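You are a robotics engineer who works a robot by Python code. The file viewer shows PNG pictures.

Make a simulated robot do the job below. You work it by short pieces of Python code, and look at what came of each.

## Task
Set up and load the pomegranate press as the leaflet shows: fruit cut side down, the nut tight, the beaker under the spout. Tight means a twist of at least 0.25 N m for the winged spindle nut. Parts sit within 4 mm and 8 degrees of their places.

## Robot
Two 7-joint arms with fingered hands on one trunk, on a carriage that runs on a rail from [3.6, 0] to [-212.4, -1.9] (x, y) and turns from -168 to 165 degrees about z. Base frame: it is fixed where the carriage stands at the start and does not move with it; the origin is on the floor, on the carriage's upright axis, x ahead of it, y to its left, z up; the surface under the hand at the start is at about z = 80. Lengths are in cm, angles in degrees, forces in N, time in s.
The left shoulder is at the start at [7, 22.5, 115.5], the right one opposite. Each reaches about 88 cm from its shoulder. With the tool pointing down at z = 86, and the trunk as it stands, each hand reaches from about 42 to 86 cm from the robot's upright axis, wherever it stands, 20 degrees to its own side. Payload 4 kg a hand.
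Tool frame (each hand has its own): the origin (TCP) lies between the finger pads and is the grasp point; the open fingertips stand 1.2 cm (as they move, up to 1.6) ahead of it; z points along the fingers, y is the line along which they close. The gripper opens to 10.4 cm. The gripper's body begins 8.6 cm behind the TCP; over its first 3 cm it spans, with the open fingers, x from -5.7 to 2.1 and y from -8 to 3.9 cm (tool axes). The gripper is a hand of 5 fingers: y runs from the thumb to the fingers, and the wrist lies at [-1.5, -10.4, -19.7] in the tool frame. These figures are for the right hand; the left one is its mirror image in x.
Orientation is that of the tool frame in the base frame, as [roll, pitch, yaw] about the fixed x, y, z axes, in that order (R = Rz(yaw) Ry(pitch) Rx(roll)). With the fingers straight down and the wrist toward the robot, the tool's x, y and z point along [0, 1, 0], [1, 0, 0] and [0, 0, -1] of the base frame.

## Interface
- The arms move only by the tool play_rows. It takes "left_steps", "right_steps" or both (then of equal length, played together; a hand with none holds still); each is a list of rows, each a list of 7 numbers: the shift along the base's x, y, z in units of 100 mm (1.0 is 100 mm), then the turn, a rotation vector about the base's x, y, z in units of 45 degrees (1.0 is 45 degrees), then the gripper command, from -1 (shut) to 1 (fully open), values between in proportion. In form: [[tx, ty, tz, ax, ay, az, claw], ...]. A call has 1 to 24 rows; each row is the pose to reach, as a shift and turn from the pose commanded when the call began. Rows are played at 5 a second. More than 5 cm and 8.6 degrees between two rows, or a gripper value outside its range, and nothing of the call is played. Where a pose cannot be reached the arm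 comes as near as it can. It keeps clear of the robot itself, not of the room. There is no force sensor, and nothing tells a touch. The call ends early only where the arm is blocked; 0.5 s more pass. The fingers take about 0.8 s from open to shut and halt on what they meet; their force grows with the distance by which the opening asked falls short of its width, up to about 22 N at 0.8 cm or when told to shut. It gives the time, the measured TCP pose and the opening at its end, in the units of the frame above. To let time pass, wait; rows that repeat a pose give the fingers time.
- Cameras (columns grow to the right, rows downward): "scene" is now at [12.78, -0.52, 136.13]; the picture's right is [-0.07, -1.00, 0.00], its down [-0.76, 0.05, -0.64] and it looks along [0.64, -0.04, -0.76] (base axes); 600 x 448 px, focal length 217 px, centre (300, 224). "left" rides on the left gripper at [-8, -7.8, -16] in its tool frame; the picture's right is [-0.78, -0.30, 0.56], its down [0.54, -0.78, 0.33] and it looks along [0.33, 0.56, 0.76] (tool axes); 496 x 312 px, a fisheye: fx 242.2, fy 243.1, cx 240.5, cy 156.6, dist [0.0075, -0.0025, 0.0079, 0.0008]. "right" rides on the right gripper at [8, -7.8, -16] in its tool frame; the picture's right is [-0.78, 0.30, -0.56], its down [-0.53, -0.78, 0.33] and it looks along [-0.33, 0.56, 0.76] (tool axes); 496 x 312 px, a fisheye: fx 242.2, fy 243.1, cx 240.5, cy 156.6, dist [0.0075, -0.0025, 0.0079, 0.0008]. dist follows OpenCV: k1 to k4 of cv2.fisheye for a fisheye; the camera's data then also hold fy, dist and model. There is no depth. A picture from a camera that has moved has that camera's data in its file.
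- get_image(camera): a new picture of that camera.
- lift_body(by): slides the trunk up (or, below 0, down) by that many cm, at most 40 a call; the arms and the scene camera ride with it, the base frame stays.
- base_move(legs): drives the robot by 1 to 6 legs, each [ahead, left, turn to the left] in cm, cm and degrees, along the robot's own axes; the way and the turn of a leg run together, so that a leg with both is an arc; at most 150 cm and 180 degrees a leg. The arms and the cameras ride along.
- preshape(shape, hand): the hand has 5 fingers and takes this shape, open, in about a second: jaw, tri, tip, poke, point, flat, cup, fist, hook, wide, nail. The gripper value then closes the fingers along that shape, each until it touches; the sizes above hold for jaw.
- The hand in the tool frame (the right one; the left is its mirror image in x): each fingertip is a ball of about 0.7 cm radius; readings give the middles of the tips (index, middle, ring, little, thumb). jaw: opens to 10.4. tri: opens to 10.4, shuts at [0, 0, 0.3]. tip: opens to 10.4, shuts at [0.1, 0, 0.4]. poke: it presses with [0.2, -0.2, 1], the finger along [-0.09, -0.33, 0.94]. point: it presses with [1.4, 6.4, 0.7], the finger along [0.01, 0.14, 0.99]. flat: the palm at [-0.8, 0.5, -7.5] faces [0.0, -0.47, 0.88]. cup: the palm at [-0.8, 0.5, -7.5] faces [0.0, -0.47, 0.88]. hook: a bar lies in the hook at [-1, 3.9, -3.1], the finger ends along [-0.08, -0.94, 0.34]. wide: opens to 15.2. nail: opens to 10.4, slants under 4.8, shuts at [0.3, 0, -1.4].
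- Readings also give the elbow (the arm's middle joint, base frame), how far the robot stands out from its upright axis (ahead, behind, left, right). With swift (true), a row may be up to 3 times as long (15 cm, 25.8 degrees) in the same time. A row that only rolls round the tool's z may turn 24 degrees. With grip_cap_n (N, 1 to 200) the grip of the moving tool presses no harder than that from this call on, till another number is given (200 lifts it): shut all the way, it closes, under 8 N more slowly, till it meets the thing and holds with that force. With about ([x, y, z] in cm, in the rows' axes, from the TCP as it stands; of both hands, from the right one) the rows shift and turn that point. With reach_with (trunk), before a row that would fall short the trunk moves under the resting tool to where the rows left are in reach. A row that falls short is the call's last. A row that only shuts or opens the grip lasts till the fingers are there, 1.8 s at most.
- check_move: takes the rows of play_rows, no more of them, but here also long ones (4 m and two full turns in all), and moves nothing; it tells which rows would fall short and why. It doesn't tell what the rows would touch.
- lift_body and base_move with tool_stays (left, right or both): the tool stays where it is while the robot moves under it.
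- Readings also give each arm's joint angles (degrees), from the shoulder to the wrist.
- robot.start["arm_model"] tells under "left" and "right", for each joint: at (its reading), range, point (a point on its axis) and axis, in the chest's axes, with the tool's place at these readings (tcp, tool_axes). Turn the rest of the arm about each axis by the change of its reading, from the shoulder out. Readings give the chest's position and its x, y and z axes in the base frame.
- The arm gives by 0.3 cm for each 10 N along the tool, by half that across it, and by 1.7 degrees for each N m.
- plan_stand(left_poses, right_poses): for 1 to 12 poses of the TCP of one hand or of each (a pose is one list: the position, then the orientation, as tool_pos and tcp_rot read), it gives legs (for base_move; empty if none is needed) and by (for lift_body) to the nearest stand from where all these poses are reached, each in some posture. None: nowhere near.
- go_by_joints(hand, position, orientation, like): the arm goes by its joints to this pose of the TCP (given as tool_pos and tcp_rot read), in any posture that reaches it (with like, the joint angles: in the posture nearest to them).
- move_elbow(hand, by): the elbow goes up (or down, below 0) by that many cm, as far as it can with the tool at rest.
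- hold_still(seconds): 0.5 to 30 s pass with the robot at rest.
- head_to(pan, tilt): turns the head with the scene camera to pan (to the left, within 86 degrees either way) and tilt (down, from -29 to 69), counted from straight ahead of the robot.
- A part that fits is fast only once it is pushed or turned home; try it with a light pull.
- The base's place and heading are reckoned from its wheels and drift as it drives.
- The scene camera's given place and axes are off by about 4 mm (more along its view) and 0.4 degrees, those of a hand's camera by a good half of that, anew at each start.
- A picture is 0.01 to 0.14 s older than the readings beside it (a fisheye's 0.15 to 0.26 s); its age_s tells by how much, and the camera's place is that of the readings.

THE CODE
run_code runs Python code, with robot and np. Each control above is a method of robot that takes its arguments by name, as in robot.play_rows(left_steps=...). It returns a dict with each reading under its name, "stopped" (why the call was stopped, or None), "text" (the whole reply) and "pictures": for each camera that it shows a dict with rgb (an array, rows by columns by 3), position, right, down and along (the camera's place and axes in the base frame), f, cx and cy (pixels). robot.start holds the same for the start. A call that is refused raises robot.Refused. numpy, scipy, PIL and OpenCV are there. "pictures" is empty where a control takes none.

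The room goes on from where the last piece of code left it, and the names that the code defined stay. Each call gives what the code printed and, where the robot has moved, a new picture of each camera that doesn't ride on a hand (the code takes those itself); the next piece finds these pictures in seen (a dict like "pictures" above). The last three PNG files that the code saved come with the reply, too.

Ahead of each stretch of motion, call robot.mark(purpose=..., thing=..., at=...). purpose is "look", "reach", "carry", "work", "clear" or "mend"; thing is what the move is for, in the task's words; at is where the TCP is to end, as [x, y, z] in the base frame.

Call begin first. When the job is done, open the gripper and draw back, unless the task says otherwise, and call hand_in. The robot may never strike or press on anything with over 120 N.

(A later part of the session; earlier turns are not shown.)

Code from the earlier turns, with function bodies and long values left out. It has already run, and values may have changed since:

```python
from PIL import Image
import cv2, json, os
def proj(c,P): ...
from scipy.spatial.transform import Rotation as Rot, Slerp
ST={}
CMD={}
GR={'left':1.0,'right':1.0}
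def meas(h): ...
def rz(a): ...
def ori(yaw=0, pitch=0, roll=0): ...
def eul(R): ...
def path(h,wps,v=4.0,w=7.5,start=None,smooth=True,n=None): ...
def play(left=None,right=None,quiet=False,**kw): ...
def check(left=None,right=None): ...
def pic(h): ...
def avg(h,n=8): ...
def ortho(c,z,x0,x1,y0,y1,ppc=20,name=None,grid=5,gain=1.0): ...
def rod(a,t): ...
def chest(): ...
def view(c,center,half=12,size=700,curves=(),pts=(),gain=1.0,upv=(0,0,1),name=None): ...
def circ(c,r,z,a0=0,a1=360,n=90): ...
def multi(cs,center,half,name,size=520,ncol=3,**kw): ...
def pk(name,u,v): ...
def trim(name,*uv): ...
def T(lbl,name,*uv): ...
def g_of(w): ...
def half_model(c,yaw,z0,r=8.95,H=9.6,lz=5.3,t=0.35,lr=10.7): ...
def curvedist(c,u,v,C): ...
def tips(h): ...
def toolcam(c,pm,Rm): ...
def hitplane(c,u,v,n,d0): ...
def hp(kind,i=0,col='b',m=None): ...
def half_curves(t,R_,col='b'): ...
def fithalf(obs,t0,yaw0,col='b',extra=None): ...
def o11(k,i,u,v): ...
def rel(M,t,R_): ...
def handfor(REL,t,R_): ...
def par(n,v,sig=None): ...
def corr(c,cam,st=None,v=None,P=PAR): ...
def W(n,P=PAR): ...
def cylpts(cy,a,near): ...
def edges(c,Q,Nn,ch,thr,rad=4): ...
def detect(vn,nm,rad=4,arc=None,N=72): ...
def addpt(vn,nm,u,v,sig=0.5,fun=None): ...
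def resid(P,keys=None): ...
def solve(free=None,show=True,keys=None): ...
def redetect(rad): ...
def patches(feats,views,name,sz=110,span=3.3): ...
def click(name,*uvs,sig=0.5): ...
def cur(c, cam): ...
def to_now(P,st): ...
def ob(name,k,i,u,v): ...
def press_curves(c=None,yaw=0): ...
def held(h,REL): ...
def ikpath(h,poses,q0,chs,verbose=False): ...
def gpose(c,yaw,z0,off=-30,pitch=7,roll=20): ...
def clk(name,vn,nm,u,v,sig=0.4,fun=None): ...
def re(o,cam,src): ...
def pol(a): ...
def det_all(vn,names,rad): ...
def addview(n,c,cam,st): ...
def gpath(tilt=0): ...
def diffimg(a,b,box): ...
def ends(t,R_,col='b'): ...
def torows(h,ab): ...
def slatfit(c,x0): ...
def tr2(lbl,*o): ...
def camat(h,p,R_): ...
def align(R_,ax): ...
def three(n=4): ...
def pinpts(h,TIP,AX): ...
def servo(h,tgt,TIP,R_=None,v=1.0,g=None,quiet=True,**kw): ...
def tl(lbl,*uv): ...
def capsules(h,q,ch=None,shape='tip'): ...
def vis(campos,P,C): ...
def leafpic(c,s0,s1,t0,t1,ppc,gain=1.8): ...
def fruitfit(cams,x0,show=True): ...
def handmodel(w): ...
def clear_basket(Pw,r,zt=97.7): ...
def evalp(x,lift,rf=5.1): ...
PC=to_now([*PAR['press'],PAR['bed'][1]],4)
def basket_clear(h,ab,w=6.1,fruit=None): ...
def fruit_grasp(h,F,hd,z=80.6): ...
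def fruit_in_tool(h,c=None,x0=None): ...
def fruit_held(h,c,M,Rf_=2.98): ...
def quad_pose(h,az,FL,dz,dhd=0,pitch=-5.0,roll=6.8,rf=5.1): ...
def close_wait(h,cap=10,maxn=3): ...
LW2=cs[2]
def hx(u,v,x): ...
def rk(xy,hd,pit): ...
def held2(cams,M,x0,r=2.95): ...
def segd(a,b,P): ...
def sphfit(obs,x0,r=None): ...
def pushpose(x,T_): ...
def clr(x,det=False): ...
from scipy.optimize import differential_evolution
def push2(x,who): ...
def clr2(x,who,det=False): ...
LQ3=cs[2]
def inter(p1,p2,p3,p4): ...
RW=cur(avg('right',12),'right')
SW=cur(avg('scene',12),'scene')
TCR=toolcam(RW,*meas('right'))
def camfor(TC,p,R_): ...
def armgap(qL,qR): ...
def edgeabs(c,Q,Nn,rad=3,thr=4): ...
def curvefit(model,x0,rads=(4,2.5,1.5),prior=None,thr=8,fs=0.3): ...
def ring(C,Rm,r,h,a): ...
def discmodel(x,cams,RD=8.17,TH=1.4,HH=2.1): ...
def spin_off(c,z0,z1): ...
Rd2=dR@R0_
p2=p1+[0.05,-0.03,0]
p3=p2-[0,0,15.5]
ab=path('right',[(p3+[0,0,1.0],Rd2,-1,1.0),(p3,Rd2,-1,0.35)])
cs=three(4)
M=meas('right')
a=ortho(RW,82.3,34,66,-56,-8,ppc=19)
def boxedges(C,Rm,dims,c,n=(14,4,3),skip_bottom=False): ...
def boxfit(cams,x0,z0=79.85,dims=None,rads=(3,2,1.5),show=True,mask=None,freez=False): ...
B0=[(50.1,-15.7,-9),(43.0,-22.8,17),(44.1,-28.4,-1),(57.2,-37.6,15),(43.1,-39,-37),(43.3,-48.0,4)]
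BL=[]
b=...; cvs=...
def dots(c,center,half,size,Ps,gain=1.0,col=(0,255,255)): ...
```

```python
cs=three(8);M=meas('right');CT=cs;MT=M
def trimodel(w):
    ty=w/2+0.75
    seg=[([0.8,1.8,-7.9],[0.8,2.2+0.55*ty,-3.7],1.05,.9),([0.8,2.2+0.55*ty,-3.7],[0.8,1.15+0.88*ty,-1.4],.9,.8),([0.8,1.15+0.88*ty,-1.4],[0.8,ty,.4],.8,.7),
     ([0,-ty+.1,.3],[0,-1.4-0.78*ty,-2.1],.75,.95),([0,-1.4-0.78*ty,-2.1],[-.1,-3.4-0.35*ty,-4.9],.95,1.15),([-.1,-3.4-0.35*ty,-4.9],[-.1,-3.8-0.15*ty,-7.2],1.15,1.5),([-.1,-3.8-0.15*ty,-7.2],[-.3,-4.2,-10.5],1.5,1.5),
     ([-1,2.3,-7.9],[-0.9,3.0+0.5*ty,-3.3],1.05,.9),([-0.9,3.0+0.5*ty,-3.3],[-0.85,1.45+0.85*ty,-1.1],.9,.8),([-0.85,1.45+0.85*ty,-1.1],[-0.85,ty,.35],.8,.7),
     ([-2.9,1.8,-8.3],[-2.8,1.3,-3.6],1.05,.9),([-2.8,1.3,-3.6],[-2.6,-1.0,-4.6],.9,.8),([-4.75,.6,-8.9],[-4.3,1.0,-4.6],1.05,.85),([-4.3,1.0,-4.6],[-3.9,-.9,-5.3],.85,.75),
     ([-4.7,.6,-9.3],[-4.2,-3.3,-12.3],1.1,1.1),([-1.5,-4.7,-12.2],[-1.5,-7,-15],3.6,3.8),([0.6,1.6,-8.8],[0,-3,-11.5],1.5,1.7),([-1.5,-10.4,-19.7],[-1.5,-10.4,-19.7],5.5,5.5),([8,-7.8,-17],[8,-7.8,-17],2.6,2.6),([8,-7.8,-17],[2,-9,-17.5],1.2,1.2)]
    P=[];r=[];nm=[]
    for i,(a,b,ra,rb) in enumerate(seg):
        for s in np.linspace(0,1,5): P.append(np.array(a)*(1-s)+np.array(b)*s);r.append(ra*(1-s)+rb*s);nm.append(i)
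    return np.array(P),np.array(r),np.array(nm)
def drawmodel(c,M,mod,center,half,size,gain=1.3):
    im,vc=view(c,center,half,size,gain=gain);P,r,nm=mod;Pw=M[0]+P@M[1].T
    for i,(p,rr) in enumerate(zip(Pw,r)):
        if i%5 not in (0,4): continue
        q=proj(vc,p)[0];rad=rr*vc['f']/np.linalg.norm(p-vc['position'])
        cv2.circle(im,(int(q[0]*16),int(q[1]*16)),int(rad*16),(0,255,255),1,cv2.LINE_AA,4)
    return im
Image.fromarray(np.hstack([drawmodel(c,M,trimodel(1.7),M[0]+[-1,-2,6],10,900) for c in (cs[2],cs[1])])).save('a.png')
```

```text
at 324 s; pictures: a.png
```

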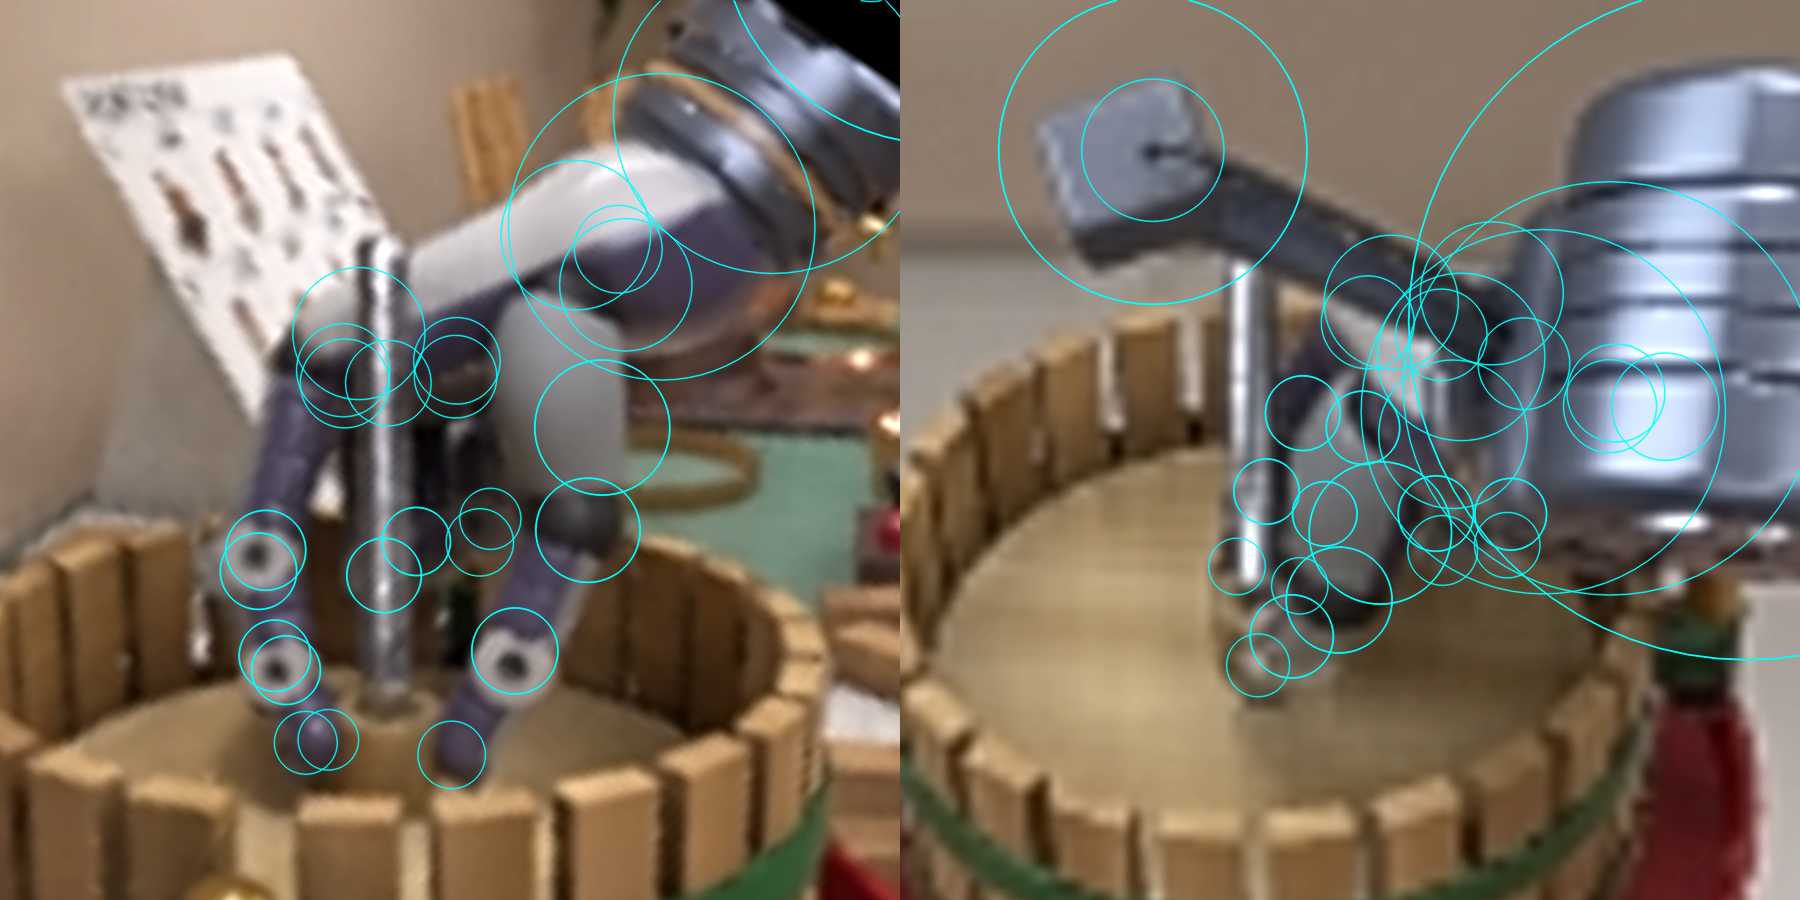

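```python
BW,BH,BLn=2.6,2.4,12.05;ZD=93.65
def gripR(hd,pit,rol): return ori(hd,pit,rol)
def blockgrip(C,ztop,hd,d,pit,rol,dep=0.85):
    """TCP pose for a block with centre C (xy); hd heading; grip d from the centre toward the little finger"""
    R_=ori(hd,pit,rol);ex=pol(hd+90)
    return np.r_[C[:2],ztop-dep]-d*ex-R_@[0,0,0.35],R_
def boxdist(P,C,th,dims):
    q=np.abs((P-C)@rz(th))-np.array(dims)/2;return np.linalg.norm(np.maximum(q,0),axis=1)+np.minimum(q.max(1),0)
def layer_clear(x,s,L,det=False,w=3.3,hd=0):
    d,pit,rol=x;zt=ZD+BH*L;p,R_=blockgrip(np.array([s,0.]),zt,hd,d,pit,rol);P,r,nm=trimodel(w);out=[]
    for dz in (0,2,5):
        Pw=p+[0,0,dz]+P@R_.T;a,b=clear_basket(Pw,r)
        hub=np.hypot(np.maximum(np.hypot(Pw[:,0],Pw[:,1])-1.18,0),np.maximum(Pw[:,2]-95.8,0))-r
        ob=boxdist(Pw,np.array([-s,0,zt-BH/2]),90,(BLn,BW,BH))-r
        out.append([a.min(),b.min(),hub.min(),ob.min(),(Pw[:,2]-r).min()-(zt-BH)])
    return np.array(out) if det else np.min(out)
for L in (1,2,3):
    for s in (3.6,-3.6):
        o=differential_evolution(lambda x:-min(layer_clear(x,s,L),0.55)+0.03*x[0]+0.004*abs(x[1])+0.002*abs(x[2]),[(0,4),(-14,14),(-5,25)],seed=1,maxiter=40,popsize=12,polish=False)
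        print(L,s,o.x,layer_clear(o.x,s,L,True).min(0))
```

```text
1 3.6 [ 2.24 12.83  2.71] [0.34 0.35 0.34 1.28 0.34]
1 -3.6 [ 3.16 -7.95  0.2 ] [0.47 0.65 0.47 1.23 0.47]
2 3.6 [ 1.83 -0.08  4.96] [0.76 0.57 1.39 2.13 0.77]
2 -3.6 [ 2.69 -0.17  1.7 ] [1.17 0.56 1.36 1.66 0.82]
3 3.6 [1.91 0.19 3.13] [2.32 0.56 3.64 2.11 0.81]
3 -3.6 [ 2.69 -0.17  1.7 ] [2.42 0.56 3.6  1.66 0.82]
at 324 s; pictures: none, as the robot has not moved
```

```python
BL=[np.array(b[:3]) for b in BL]
PLAN=[(2,1,0,3.6,(2.3,10,3)),(1,1,0,-3.6,(3.0,-6,2)),(3,2,-90,3.6,(2.1,0,5)),(4,2,-90,-3.6,(2.7,0,4)),(5,3,0,3.6,(2.1,0,5)),(0,3,0,-3.6,(2.7,-4,18))]
def env_clear(ab,w,skip=()):
    P,r,nm=trimodel(w);out=[]
    for p,R_,g in ab:
        Pw=p+P@R_.T;Q=Pw-[PC[0],PC[1],0];a,b=clear_basket(Q,r);rad=np.hypot(Q[:,0],Q[:,1])
        pan=np.hypot(np.maximum(rad-12.7,0),np.maximum(np.abs(Q[:,2]-88.8)-1.2,0))-r
        pin=np.hypot(np.maximum(np.hypot(Pw[:,0]-59,Pw[:,1]+8.4)-1.2,0),np.maximum(Pw[:,2]-97.4,0))-r
        bl=min([(boxdist(Pw,np.r_[BL[i][:2],81.05],BL[i][2],(BLn,BW,BH))-r).min() for i in range(6) if i not in skip]+[99])
        bk=np.hypot(np.maximum(np.hypot(Pw[:,0]-43,Pw[:,1]-5.5)-3.2,0),np.maximum(Pw[:,2]-86.6,0))-r
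        out.append([a.min(),b.min(),pan[rad>9].min(),pin.min(),bl,bk.min()])
    return np.array(out)
q=np.array(ST['right_joint angles']);cur_=(CMD['right'][0]+[0,-4,12],CMD['right'][1],0);done=[]
for bi,L,hd,s,(d,pit,rol) in PLAN:
    b=BL[bi];pk_,Rk_=blockgrip(b,79.85+BH,b[2]-90,d,pit,rol);done.append(bi)
    pl,Rl=blockgrip(PC[:2]+s*pol(hd)[:2],ZD+BH*L,hd,d,pit,rol)
    ab1=path('right',[(pk_+[0,0,8],Rk_,0),(pk_,Rk_,0)],start=cur_);o1=ikpath('right',[(a[0],a[1]) for a in ab1],q,[chest()]*len(ab1))
    ab2=path('right',[(pk_+[0,0,10],Rk_,0),(pl+[0,0,10],Rl,0),(pl,Rl,0)],start=ab1[-1]);o2=ikpath('right',[(a[0],a[1]) for a in ab2],o1[-1,:7],[chest()]*len(ab2))
    q=o2[-1,:7];cur_=(pl+[0,0,10],Rl,0)
    print(bi,L,'pick',pk_,o1[-1].round(),env_clear([(pk_,Rk_,0)],3.8,done)[0].round(1),'\n     place',pl,o2[-1].round(),max(o1[:,7].max(),o2[:,7].max()).round(2),layer_clear((d,pit,rol),s,L).round(2))
```

```text
2 1 pick [ 41.98 -28.41  81.74] [  95.   35. -131.  123. -109.  104.    4.    0.] [10.4 19.3  9.7  9.7 -0.1 15.9] 
     place [62.55  0.   95.54] [ 109.   17. -118.  105. -129.   64.  -76.    0.] 0.01 0.17
1 1 pick [ 40.06 -23.46  81.75] [  98.   41. -130.  134. -118.   91.   -8.    0.] [10.7 19.4 11.2 11.7  5.7 19.6] 
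     place [55.45 -0.69 95.55] [ 108.   21. -110.  109. -111.   70.  -86.    0.] 0.01 0.39
3 2 pick [ 55.1  -38.09  81.75] [  96.   56. -124.  107. -128.   83.  -41.    0.] [18.  26.6 17.4 16.3  3.7 29.5] 
     place [56.88 -1.28 97.95] [ 113.   -4. -118.   78.  -75.  102.  -17.    0.] 0.02 0.68
4 2 pick [ 41.08 -37.79  81.75] [ 107.   53. -140.  116.  -96.   90.    9.    0.] [18.5 27.1 17.9 17.5  5.3 28. ] 
     place [56.29  5.92 97.95] [ 112.  -16. -120.   64.  -70.  103.  -20.    0.] 0.01 0.7
5 3 pick [ 41.35 -48.14  81.75] [ 110.   83. -141.  124. -138.   86.  -40.    0.] [31.1 39.7 29.4 29.9 24.2 37.7] 
     place [ 62.61   0.19 100.35] [ 107.   21. -105.   98. -112.   68.  -94.    0.] 0.01 0.78
0 3 pick [ 47.33 -15.39  81.73] [  96.   19. -125.  115. -105.   94.   24.    0.] [ 3.3 11.2  4.7  5.4 99.  10.5] 
     place [ 55.44  -0.49 100.33] [ 111.   31. -108.  115. -111.   58.  -80.    0.] 0.02 0.42
at 324 s; pictures: none, as the robot has not moved
```

```python
for x in ((2.3,10,3),(2.25,12,2.5),(2.2,11,2),(2.25,11,0)): print(x,layer_clear(x,3.6,1,True).min(0),layer_clear(x,3.6,1,True,w=3.0).min(0))
PLAN=[(3,1,0,3.6,(2.25,11.5,2.5)),(2,1,0,-3.6,(3.05,-6.5,1.5)),(1,2,-90,3.6,(2.1,0,5)),(4,2,-90,-3.6,(2.7,0,4)),(5,3,0,3.6,(2.1,0,5)),(0,3,0,-3.6,(2.9,-2,14))]
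done=[]
for bi,L,hd,s,(d,pit,rol) in PLAN:
    b=BL[bi];pk_,Rk_=blockgrip(b,79.85+BH,b[2]-90,d,pit,rol);done.append(bi)
    print(bi,env_clear([(pk_,Rk_,0)],3.8,done)[0].round(1),layer_clear((d,pit,rol),s,L).round(2))
bi,L,hd,s,(d,pit,rol)=PLAN[0];b=BL[bi];pk_,Rk_=blockgrip(b,79.85+BH,b[2]-90,d,pit,rol)
wps=[(p3+[0,-0.25,1.8],Rd2,g_of(3.4),1.0),(p3+[0,-2.2,5.5],Rd2,None,2.2),(np.array([58.5,-9,103]),ori(-15,3,19),None,3.5),(np.array([56.5,-28,96]),ori(-58,9,7),g_of(4.2),4.2),(pk_+[0,0,5],Rk_,None,3)]
ab=path('right',wps);print(len(ab));print(env_clear(ab,3.4)[:,[0,1,3,4]].T.round(1));r=check(right=ab)
```

```text
(2.3, 10, 3) [0.17 0.54 0.43 1.5  0.45] [0.27 0.54 0.47 1.59 0.48]
(2.25, 12, 2.5) [0.29 0.37 0.36 1.35 0.37] [0.39 0.37 0.39 1.44 0.4 ]
(2.2, 11, 2) [0.27 0.26 0.3  1.43 0.41] [0.37 0.26 0.34 1.51 0.44]
(2.25, 11, 0) [ 0.29 -0.07  0.31  1.43  0.41] [ 0.39 -0.07  0.35  1.52  0.44]
3 [14.3 23.1 13.2 12.8  4.3 25. ] 0.27
2 [15.3 23.9 14.8 14.   0.5 22.3] 0.41
1 [ 9.6 18.3 10.2 11.4  4.9 17.7] 0.68
4 [18.5 27.1 17.9 17.5  5.3 28. ] 0.7
5 [31.1 39.7 29.4 29.9 24.2 37.7] 0.78
0 [ 2.1 10.1  4.5  4.1 99.  10.4] 0.56
18
[[ 1.8  2.2  3.3  4.3  2.9  3.6  4.4  5.4  7.4  9.8 12.2 14.4 14.8 14.1 13.9 14.2 14.9 15.2]
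 [ 1.1  1.1  1.2  1.8  4.6  7.7 10.5 13.2 14.6 14.4 14.6 15.1 16.2 17.4 18.8 20.6 22.  23.1]
 [ 2.8  3.1  3.9  5.3  4.1  3.9  4.4  4.3  5.6  7.7 10.1 12.3 14.1 13.  12.4 12.3 12.8 13.8]
 [19.6 20.3 21.4 22.5 21.5 20.8 20.1 18.5 17.1 15.9 14.9 14.4 13.6 11.7  9.7  7.7  5.6  3.1]]
18 rows: every row is in reach
right fingertips at the last pose, as now bent (base frame): [[56.3, -39.5, 86.7], [54.5, -39.8, 86.7], [51.8, -37.1, 93.0], [50.6, -37.1, 93.4], [54.6, -36.7, 86.1]]
at 324 s; pictures: scene
```

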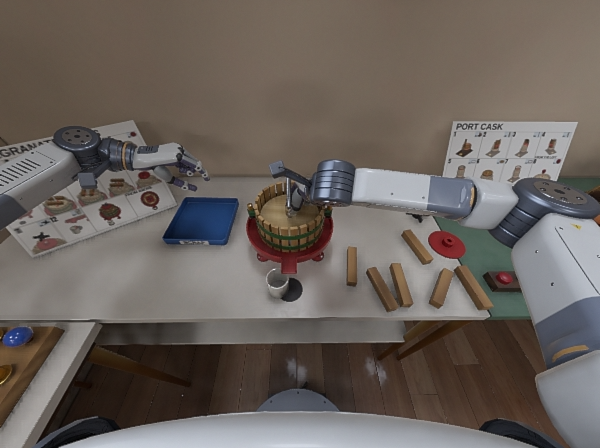

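```python
robot.mark(purpose='clear',thing='wooden pressing disc',at=[58.5,-9,103])
play(right=[(p3,Rd2,g_of(3.4))]*2,grip_cap_n=4,quiet=True);print(tips('right'),ST['right_gripper_width'])
play(right=path('right',wps[:3]),grip_cap_n=200,quiet=True)
c1=three(3)
robot.mark(purpose='reach',thing='first wooden block',at=[float(v) for v in pk_])
play(right=path('right',wps[3:]))
cs=three(6);M=meas('right');print(tips('right'))
multi([c1[0],cs[1],cs[2]],np.r_[PC[:2],95],11,'b.png',size=600,curves=[circ(PC,8.17,93.65),circ(PC,1.18,95.75)])
def hand_mask(M,mod,margin=0.25):
    P,r,nm=mod;Pw=M[0]+P@M[1].T
    def mask(c,X):
        o=c['position'];D=X-o;L_=np.linalg.norm(D,axis=1);D=D/L_[:,None];ok=np.ones(len(X),bool)
        for p,rr,k in zip(Pw,r,nm):
            if np.linalg.norm(p-o)<rr+4: continue
            t=D@(p-o);ok&=~((np.linalg.norm(p-o-t[:,None]*D,axis=1)<rr+margin)&(t<L_+0.3)&(t>0))
        return ok
    return mask
x,m=boxfit(cs[:2],list(BL[bi])+[12.05,2.6,2.4],mask=hand_mask(M,trimodel(4.2)))
x1,m1=boxfit(cs[:1],list(BL[bi]),dims=(12.05,2.6,2.4),mask=hand_mask(M,trimodel(4.2)))
Image.fromarray(np.hstack([dots(c,np.r_[x[:2],82],9,700,[P]) for c,P,_ in m(x)])).save('a.png')
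```

```text
TEXT: ["right joints allow a turn about the tool's z of: [290.0, -50.0]"]
[[61.13  2.96 95.35]
 [61.31  1.29 94.6 ]
 [57.67 -2.34 99.62]
 [57.48 -3.59 99.65]
 [56.3   2.33 94.92]] 3.68
TEXT: ["right joints allow a turn about the tool's z of: [280.0, -60.0]"]
TEXT: ["right joints allow a turn about the tool's z of: [240.0, -100.0]"]
right t 330.5 pos [ 54.93 -37.92  86.52] err [-0.02  0.14 -0.22] rot err 0.2 w 4.1 J [84.7, 55.0, -105.6, 110.6, -137.0, 104.9, -46.1] elb [30.72, -49.28, 113.38]
[[ 56.53 -40.41  86.71]
 [ 54.84 -40.9   86.66]
 [ 51.86 -36.95  91.8 ]
 [ 50.63 -36.96  92.29]
 [ 54.32 -35.4   85.72]]
box [ 57.11 -37.75  14.51  12.08   2.58   2.4 ] 0.17 78
box [ 57.13 -37.76  14.55] 0.1 40
at 331 s; pictures: scene, b.png, a.png
```

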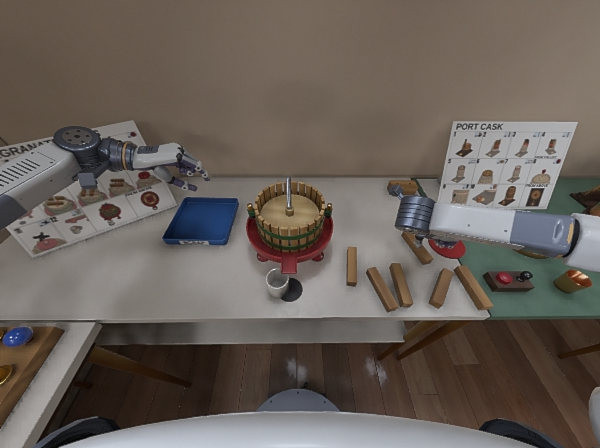

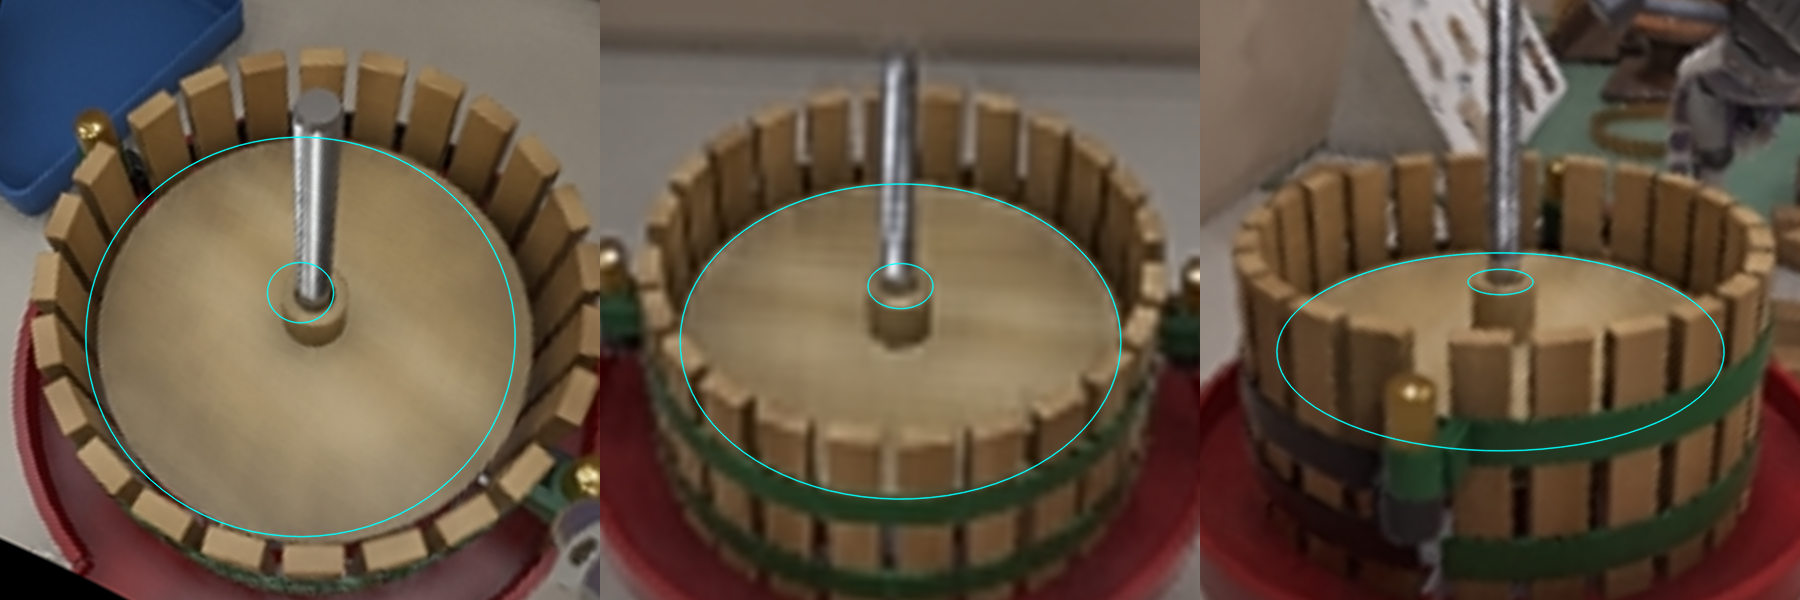

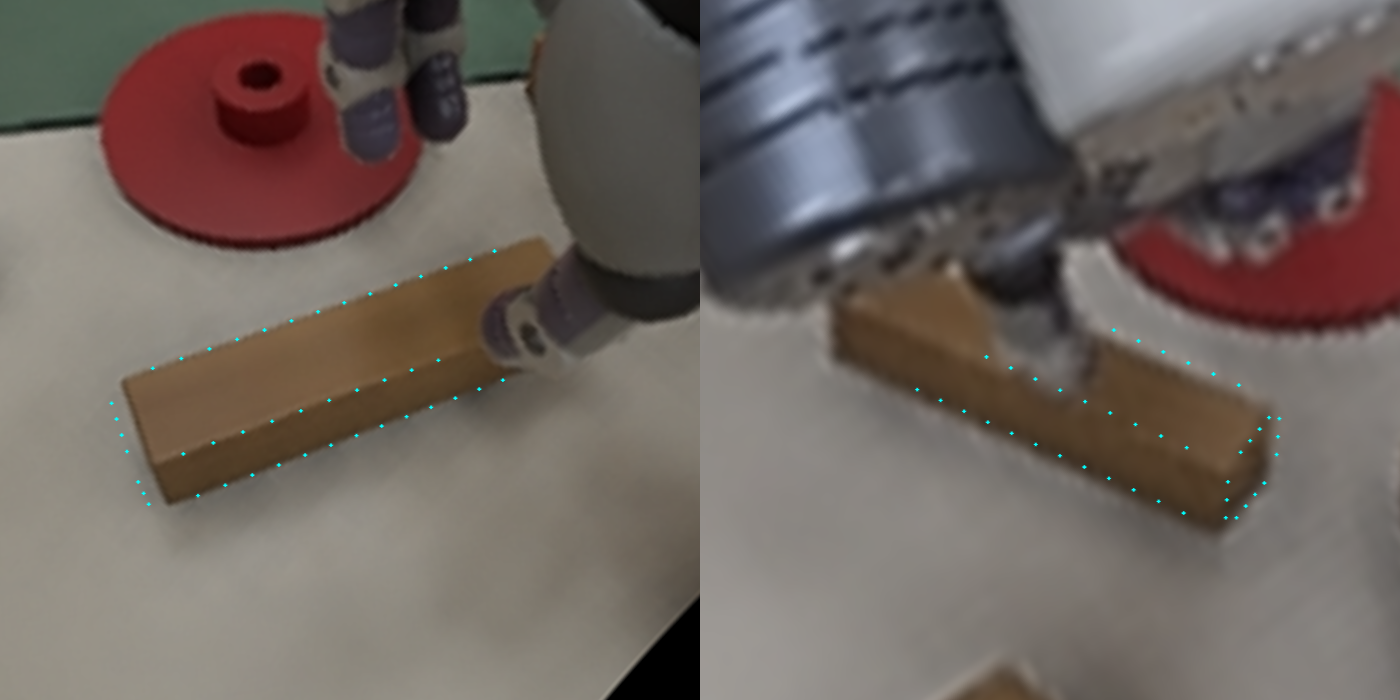

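```python
c=pic('right');print({k:v for k,v in c.items() if k not in('rgb',)})
print(cs[0]['position'],cur(c,'right')['position'],M[0]+M[1]@TCR['position'])
cs=three(6)
x1,m1=boxfit(cs[:1],[56.8,-37.8,14.5],dims=(12.05,2.6,2.4),mask=hand_mask(M,trimodel(4.2),0.0),rads=(5,3,1.5))
Image.fromarray(np.hstack([dots(cs[0],np.r_[x[:2],82],9,700,[m1(x1)[0][1]]),view(cs[0],[65,-45,81],13,700,curves=[circ([58.5,-48.4],5.43,80.4)],pts=[[71.7,-43.5,82.1],[58.5,-48.4,82]])[0]])).save('a.png')
```

```text
{'position': array([ 59.04, -25.57, 100.95]), 'right': array([-0.72, -0.39,  0.57]), 'down': array([-0.68,  0.53, -0.5 ]), 'along': array([-0.11, -0.75, -0.65]), 'f': 242.2, 'cx': 240.5, 'cy': 156.6, 'fy': 243.1, 'dist': array([ 0.01, -0.  ,  0.01,  0.  ]), 'model': 'fisheye', 'age_s': 0.216}
[ 58.95 -25.43 101.12] [ 58.95 -25.43 101.12] [ 59.04 -25.36 101.08]
box [ 56.77 -37.85  14.58] 0.11 45
at 331 s; pictures: a.png
```

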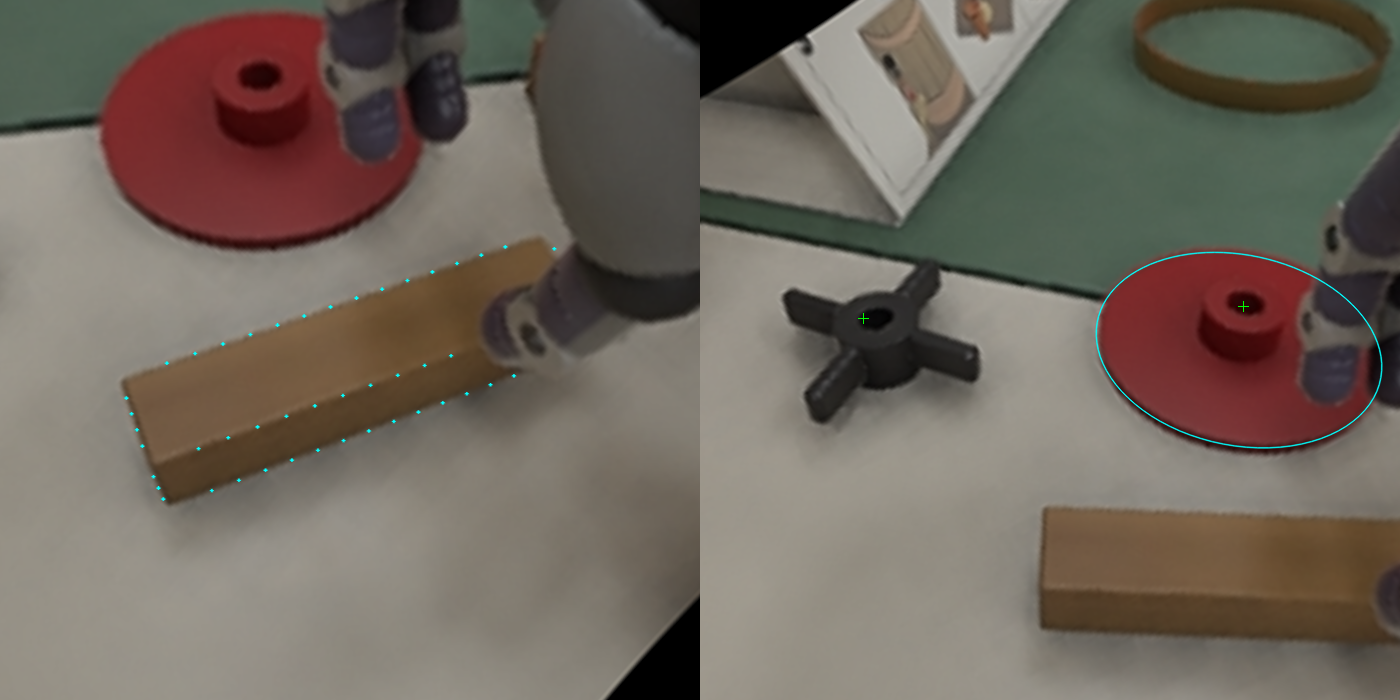

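```python
BL[bi]=np.array([56.95,-37.72,14.7]);b=BL[bi]
pk_,Rk_=blockgrip(b,79.85+BH,b[2]-90,d,pit,rol,dep=0.88)
play(right=path('right',[(pk_+[0,0,1.5],Rk_,None,1.8),(pk_,Rk_,None,0.75)]));print(tips('right'))
cs=three(4);M=meas('right')
x1,m1=boxfit(cs[:1],b,dims=(12.05,2.6,2.4),mask=hand_mask(M,trimodel(4.2),0.1),rads=(6,3,1.5))
print('d',(x1[:2]-(M[0]+M[1]@[0,0,.35])[:2])@pol(x1[2])[:2],'lat',(x1[:2]-(M[0]+M[1]@[0,0,.35])[:2])@pol(x1[2]-90)[:2])
Image.fromarray(dots(cs[0],np.r_[x1[:2],82],9,700,[m1(x1)[0][1]])).save('a.png')
```

```text
TEXT: ["right joints allow a turn about the tool's z of: [240.0, -100.0]"]
right t 331.8 pos [ 54.7  -38.08  81.68] err [-0.04  0.15 -0.03] rot err 0.2 w 4.11 J [81.0, 52.9, -109.3, 106.9, -139.4, 100.4, -42.1] elb [31.6, -48.73, 112.25]
[[ 56.28 -40.58  81.87]
 [ 54.59 -41.06  81.82]
 [ 51.64 -37.09  86.96]
 [ 50.4  -37.09  87.45]
 [ 54.1  -35.56  80.88]]
box [ 56.99 -37.46  14.93] 0.21 44
d 2.3557302738401757 lat -0.08290168529098084
at 332 s; pictures: scene, a.png
```

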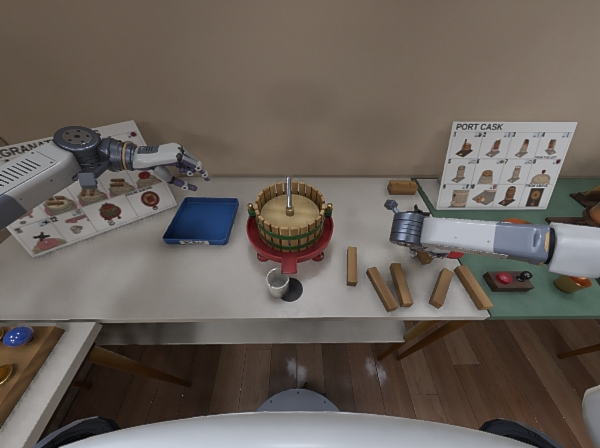

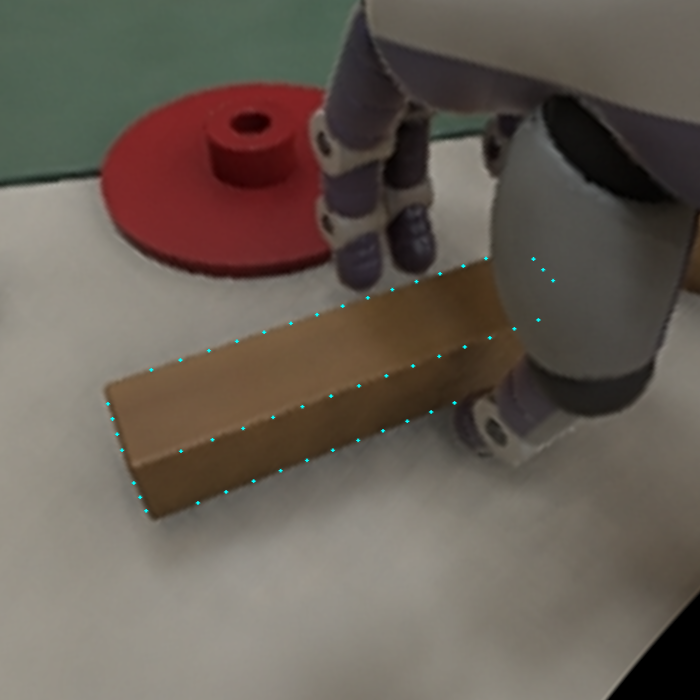

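```python
pk_=pk_+[0.08,0.03,-0.15];CMD['right']=CMD['right']
play(right=[(pk_,Rk_,GR['right'])]+[(pk_,Rk_,-1)]*5,grip_cap_n=10,quiet=True);print(ST['time'],ST['right_gripper_width'])
play(right=[(pk_,Rk_,-1)]*2,quiet=True);print(ST['time'],ST['right_gripper_width'],tips('right'))
def box6(cams,C0,R0,M=None,w=2.4,dims=(12.05,2.6,2.4),rads=(4,2,1.5),wt=(0.3,0.3),show=True,extra=None):
    d_=np.array(dims);E=[boxedges(C0,R0,d_,c) for c in cams]
    if M is not None:
        mk=hand_mask(M,trimodel(w),0.1);E=[(U[k],T_[k]) for (U,T_),c in zip(E,cams) for k in [mk(c,C0+(U*d_/2)@R0.T)]]
    if extra: E=[(U[k],T_[k]) for (U,T_),c in zip(E,cams) for k in [extra(c,C0+(U*d_/2)@R0.T)]]
    un=lambda x:(C0+x[:3],Rot.from_rotvec(np.radians(x[3:])).as_matrix()@R0)
    def model(x):
        C,Rm=un(x);return [(c,C+(U*d_/2)@Rm.T,T_@Rm.T) for c,(U,T_) in zip(cams,E) if len(U)]
    x,e,n=curvefit(model,np.zeros(6),rads,thr=5,prior=lambda x:np.r_[wt[0]*x[:3],wt[1]*0.2*x[3:]])
    if show: print('box6 delta',x.round(2),round(e,2),n)
    return un(x),model(x)
pl,Rl=blockgrip(PC[:2]+s*pol(hd)[:2],ZD+BH*L,hd,d,pit,rol,dep=1.0)
robot.mark(purpose='carry',thing='first wooden block',at=[float(v) for v in pl])
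M0=meas('right');c0=cur(avg('right',4),'right')
xb,_=boxfit([c0],x1,dims=(12.05,2.6,2.4),mask=hand_mask(M0,trimodel(2.4),0.1),rads=(5,2.5,1.5))
INH=(M0[1].T@(np.r_[xb[:2],81.05]-M0[0]),M0[1].T@rz(xb[2]));print(INH[0],eul(INH[1]))
w2=[(pk_+[0,0,1.5],Rk_,-1,0.8),(pk_+[0.5,1,8],Rk_,-1,2.5),(np.array([59.5,-22,100]),ori(-40,pit,rol),-1,4),(np.array([63.2,-9,103]),ori(-6,pit,rol),-1,3.5),(pl+[0.3,-0.6,6],Rl,-1,2.5)]
ab=path('right',w2);print(len(ab));print(env_clear(ab,2.6,[3])[:,[0,1,3,4]].T.round(1))
def held_clear(ab,INH):
    U=np.array([[a,b_,c_] for a in np.linspace(-1,1,13) for b_ in(-1,1) for c_ in(-1,1)])*[BLn/2,BW/2,BH/2];out=[]
    for p,R_,g in ab:
        X=p+(INH[0]+U@INH[1].T)@R_.T-[PC[0],PC[1],0];a,b_=clear_basket(X,0*X[:,0]);out.append([a.min(),b_.min()])
    return np.array(out).T.round(1)
print(held_clear(ab,INH));r=check(right=ab)
```

```text
TEXT: ["right joints allow a turn about the tool's z of: [240.0, -100.0]"]
333.7 2.06
TEXT: ["right joints allow a turn about the tool's z of: [240.0, -100.0]"]
334.3 2.06 [[ 56.18 -39.45  81.5 ]
 [ 54.49 -39.89  81.45]
 [ 51.75 -37.04  87.66]
 [ 50.6  -37.19  88.14]
 [ 54.38 -36.19  80.84]]
box [ 56.85 -37.53  15.18] 0.21 42
[ 2.03 -0.07  0.56] [-168.59   -2.53   -0.59]
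18
[[14.4 14.5 14.6 14.9 15.1 13.9 13.  13.2 13.6 11.8  9.7  7.6  5.7  4.5  3.6  3.2  3.5  3.4]
 [23.2 23.2 22.8 22.4 21.6 19.4 16.5 14.2 12.7 11.8 11.1 10.7 10.7 10.3  8.1  5.9  3.7  1.5]
 [12.9 13.  13.2 13.6 13.6 12.2 11.9 12.7 11.6  9.6  7.5  5.5  4.2  4.1  4.1  4.3  5.3  6.9]
 [ 4.7  5.3  6.4  7.9  9.  10.1 12.2 14.4 15.7 16.8 17.4 18.1 19.1 20.4 21.2 21.7 22.5 23.5]]
[[27.9 27.9 27.6 27.2 25.9 22.  18.2 14.4 10.8  7.5  4.6  2.5  2.7  3.4  3.4  2.9  2.5  2. ]
 [36.8 36.8 36.4 36.1 34.7 30.8 27.  23.3 19.7 16.3 13.2 10.3  7.6  5.1  3.4  2.6  2.2  2. ]]
18 rows: every row is in reach
right fingertips at the last pose, as now bent (base frame): [[64.5, 0.4, 101.3], [64.6, -1.4, 101.3], [61.0, -3.3, 107.5], [60.9, -4.4, 107.9], [60.9, -0.5, 100.6]]
at 334 s; pictures: scene
```

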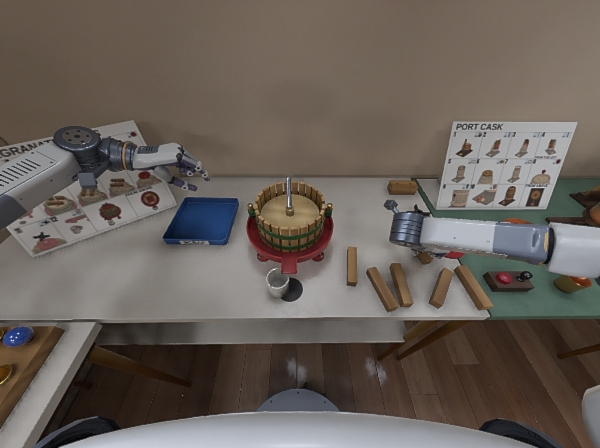

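```python
w2=[(pk_+[0,0,1.5],Rk_,-1,0.8),(pk_+[0.5,1,8],Rk_,-1,2.5),(np.array([59.5,-22,100]),ori(-40,pit,rol),-1,4),(np.array([63.2,-9,103]),ori(-6,pit,rol),-1,3.5),(pl+[0.25,-0.6,6.2],Rl,-1,2.5),(pl+[0,-0.1,5],Rl,-1,0.7)]
play(right=path('right',w2))
cs=three(6);M=meas('right');print(tips('right'))
C0=M[0]+M[1]@INH[0];R0=M[1]@INH[1]
(Cb,Rb),md=box6(cs[:1],C0,R0,M)
print('right only',Cb-np.r_[PC[:2],0],eul(Rb),M[1].T@(Cb-M[0]))
(Cb2,Rb2),md2=box6(cs,Cb,Rb,M)
print('all',Cb2-np.r_[PC[:2],0],eul(Rb2),M[1].T@(Cb2-M[0]))
ims=[]
for c,P,_ in md2:
    im,vc=view(c,np.r_[PC[:2]+[2,0],99],10.5,620,curves=[circ(PC,1.18,95.75),circ(PC,0.53,106.15)])
    for q in proj(vc,P): cv2.circle(im,(int(q[0]*16),int(q[1]*16)),20,(0,255,255),-1,cv2.LINE_AA,4)
    ims.append(im)
Image.fromarray(np.hstack(ims)).save('a.png')
```

```text
TEXT: ["right joints allow a turn about the tool's z of: [290.0, -60.0]"]
right t 338.9 pos [ 62.74  -0.11 100.32] err [ 0.2  -0.07 -0.07] rot err 0.3 w 2.06 J [99.6, 21.8, -99.0, 105.1, -131.8, 77.0, -88.5] elb [42.16, -33.14, 121.32]
[[ 64.45   0.81 100.3 ]
 [ 64.45  -0.93 100.26]
 [ 61.04  -2.9  106.65]
 [ 60.8   -4.11 106.97]
 [ 60.84  -0.11  99.64]]
box6 delta [-0.08  0.15 -0.15 -0.04 -0.82  0.34] 0.1 45
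right only [ 3.67 -0.24 99.69] [-0.92  0.45 90.91] [ 2.17 -0.18  0.69]
box6 delta [ 0.14  0.04 -0.22  1.49  0.18  1.08] 0.38 131
all [ 3.8  -0.2  99.47] [-0.78 -1.04 91.99] [ 2.2  -0.09  0.94]
at 339 s; pictures: scene, a.png
```

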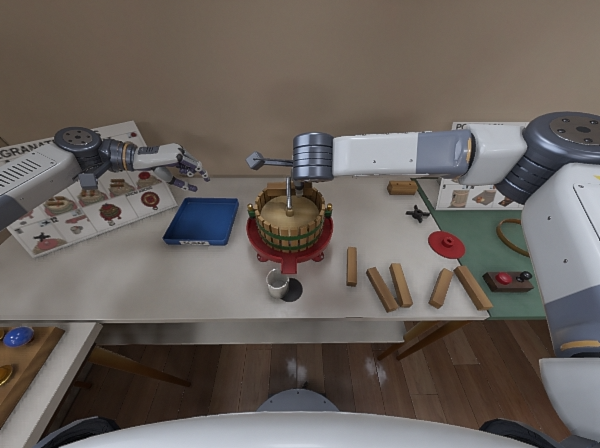

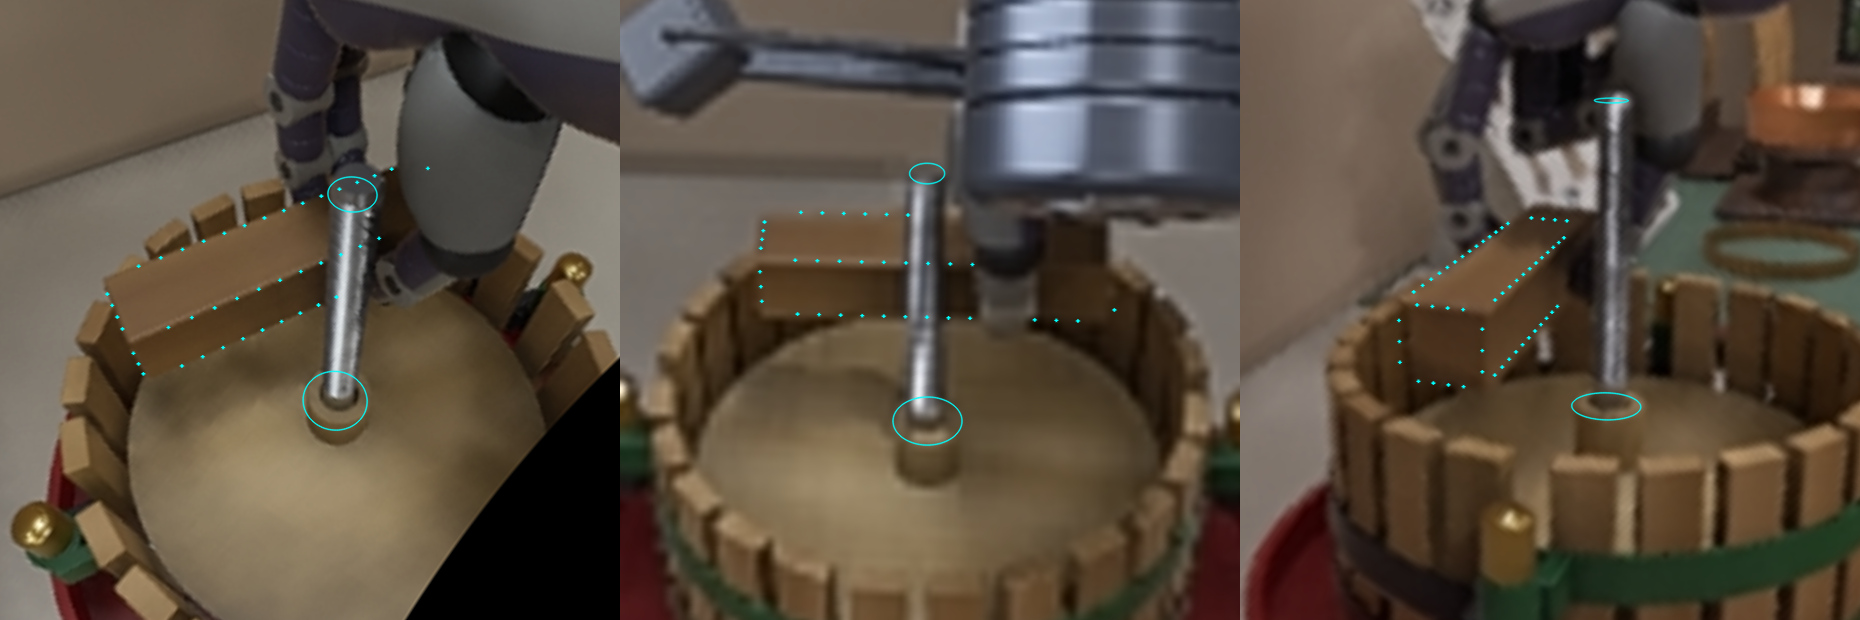

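```python
def adjust(h,C,dxy,dyaw=0,drot=(0,0)):
    p,R_=CMD[h];dR=Rot.from_rotvec(np.radians([drot[0],drot[1],dyaw])).as_matrix()
    return C+dR@(p-C)+np.r_[dxy,0],dR@R_
INH2=(M[1].T@((Cb+Cb2)/2-M[0]),M[1].T@Rb)
p1,R1=adjust('right',Cb,[-0.17,0.0],-1.0)
pz=p1-[0,0,4.8]
print(pz-np.r_[PC[:2],0],env_clear([(pz,R1,0)],3.2)[0][:2])
play(right=path('right',[(p1-[0,0,3.6],R1,-1,1.2),(pz,R1,-1,0.4)]))
cs=three(5);M=meas('right');print(tips('right'))
def showplace(cs,C,Rm,name='a.png',center=None,half=10.5):
    ims=[]
    for c in cs:
        U,T_=boxedges(C,Rm,np.array([12.05,2.6,2.4]),c);P=C+(U*[6.025,1.3,1.2])@Rm.T
        im,vc=view(c,center if center is not None else np.r_[PC[:2]+0.4*(C[:2]-PC[:2]),C[2]+2],half,620,curves=[circ(PC,0.53,106.15)],gain=1.25)
        for q in proj(vc,P): cv2.circle(im,(int(q[0]*16),int(q[1]*16)),16,(0,255,255),-1,cv2.LINE_AA,4)
        ims.append(im)
    Image.fromarray(np.hstack(ims)).save(name)
print('block by hand',M[0]+M[1]@INH2[0]-np.r_[PC[:2],0])
showplace(cs,np.r_[PC[:2]+[3.6,0],ZD+1.2],rz(90))
```

```text
[ 3.32 -2.36 95.59] [0.44 0.38]
TEXT: ["right joints allow a turn about the tool's z of: [290.0, -60.0]"]
right t 340.6 pos [62.41  0.01 95.48] err [ 0.07  0.05 -0.11] rot err 0.3 w 1.98 J [95.2, 20.9, -102.2, 105.0, -137.7, 76.4, -84.0] elb [42.38, -33.11, 118.86]
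[[ 64.14   0.89  95.46]
 [ 64.1   -0.85  95.42]
 [ 60.64  -2.75 101.81]
 [ 60.38  -3.95 102.13]
 [ 60.51   0.05  94.79]]
block by hand [ 3.45 -0.1  94.74]
at 341 s; pictures: scene, a.png
```

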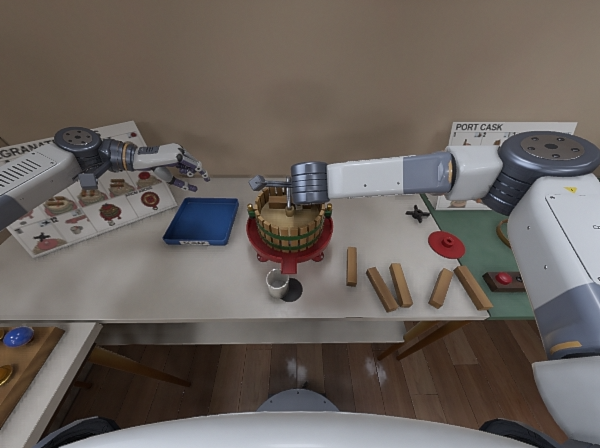

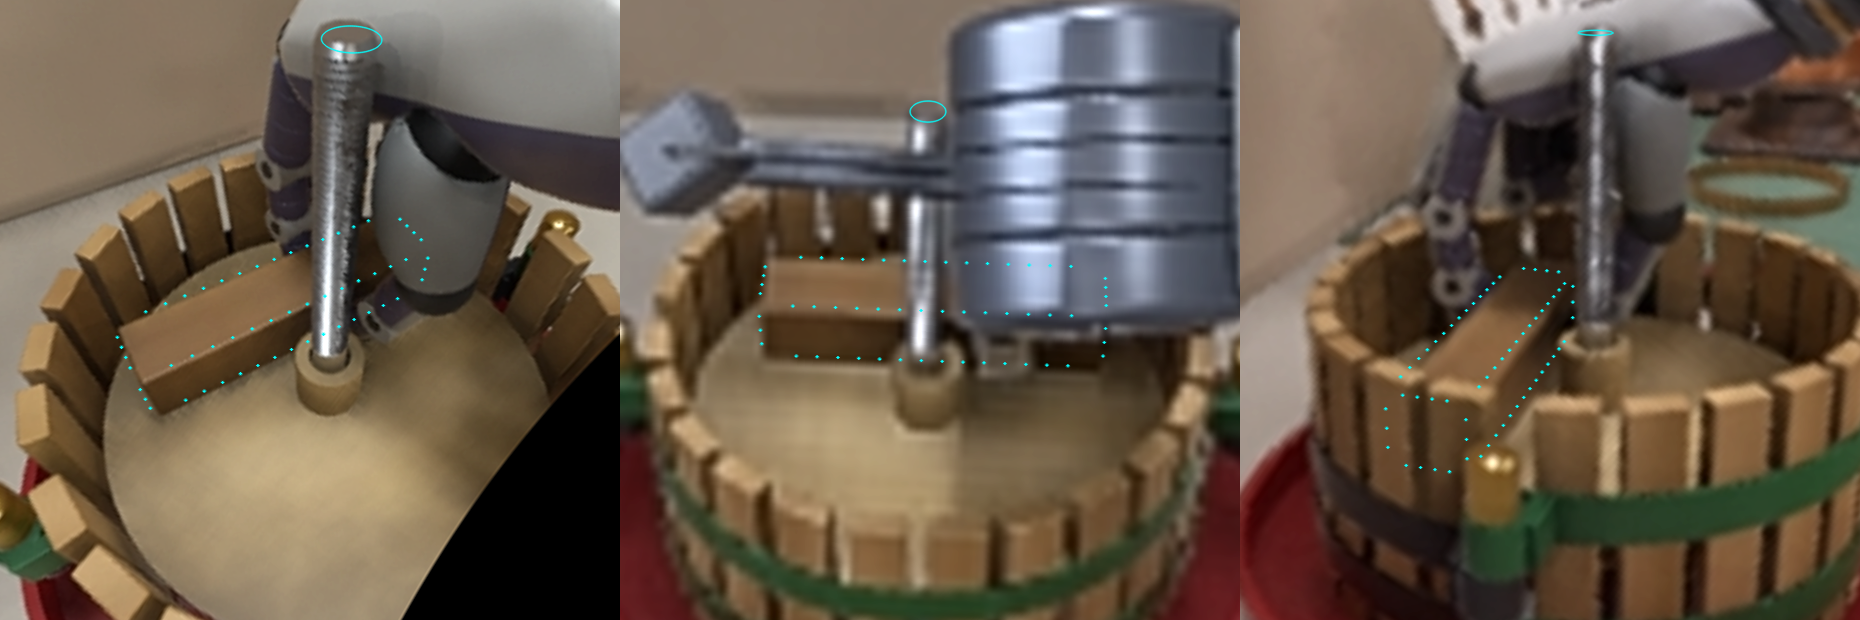

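```python
def static_mask(c,X,extra_boxes=()):
    """drop points hidden by the spindle, the basket wall or other blocks"""
    o=c['position'];ok=np.ones(len(X),bool);t=np.linspace(0.02,1,120)
    for i,p in enumerate(X):
        D=o-p;D=D/np.linalg.norm(D);S=p+np.arange(0.25,22,0.15)[:,None]*D;rad=np.hypot(S[:,0]-PC[0],S[:,1]-PC[1])
        bad=((rad<0.85)&(S[:,2]<106.5))|((rad<1.4)&(S[:,2]<95.9))|((rad>8.5)&(rad<9.5)&(S[:,2]<97.85))
        for Cb_,th in extra_boxes: bad|=boxdist(S,Cb_,th,(BLn,BW,BH))<0.1
        ok[i]=not bad.any()
    return ok
def spindle_xy(c,z0=96.5,z1=102):
    x,e=spin_off(c,z0,z1);return x[0],e[:2]
def placed_fit(cs,x0,zb,M=None,w=2.3,boxes=(),use=(0,1,2)):
    hm=hand_mask(M,trimodel(w),0.15) if M is not None else (lambda c,X:np.ones(len(X),bool))
    mk=lambda c,X:hm(c,X)&static_mask(c,X,boxes);out=[]
    for k in use:
        try:
            x,m=boxfit([cs[k]],x0,z0=zb,dims=(12.05,2.6,2.4),mask=mk,rads=(5,2.5,1.5) if k==0 else (2.5,1.5,1.2),show=False)
            so,e=spindle_xy(cs[k],max(zb+3,97),104)
            print(k,'block',(x[:2]-PC[:2]).round(2),round(x[2],1),'n',len(m(x)[0][1]),'spindle off',round(so,2),e.round(2));out.append(x)
        except Exception as ex: print(k,'fail',ex)
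    x,m=boxfit([cs[k] for k in use],x0,z0=zb,dims=(12.05,2.6,2.4),mask=mk,rads=(4,2.5,1.5),show=False);print('joint',(x[:2]-PC[:2]).round(2),round(x[2],1))
    return x,m
x,m=placed_fit(cs,[PC[0]+3.45,PC[1]-0.15,90.5],ZD,M)
Image.fromarray(np.hstack([dots(c,np.r_[x[:2]+[-1,1],96],7,620,[P,circ(PC,1.18,95.75,n=16)],gain=1.3) for c,P,_ in m(x)])).save('a.png')
```

```text
0 block [ 3.46 -0.13] 90.7 n 31 spindle off -0.03 [0.57 0.82]
1 block [ 3.26 -0.09] 89.7 n 20 spindle off 0.2 [-0.05  1.  ]
2 block [ 3.32 -1.22] 91.0 n 31 spindle off -0.07 [0.97 0.25]
joint [ 3.42 -0.13] 90.1
at 341 s; pictures: a.png
```

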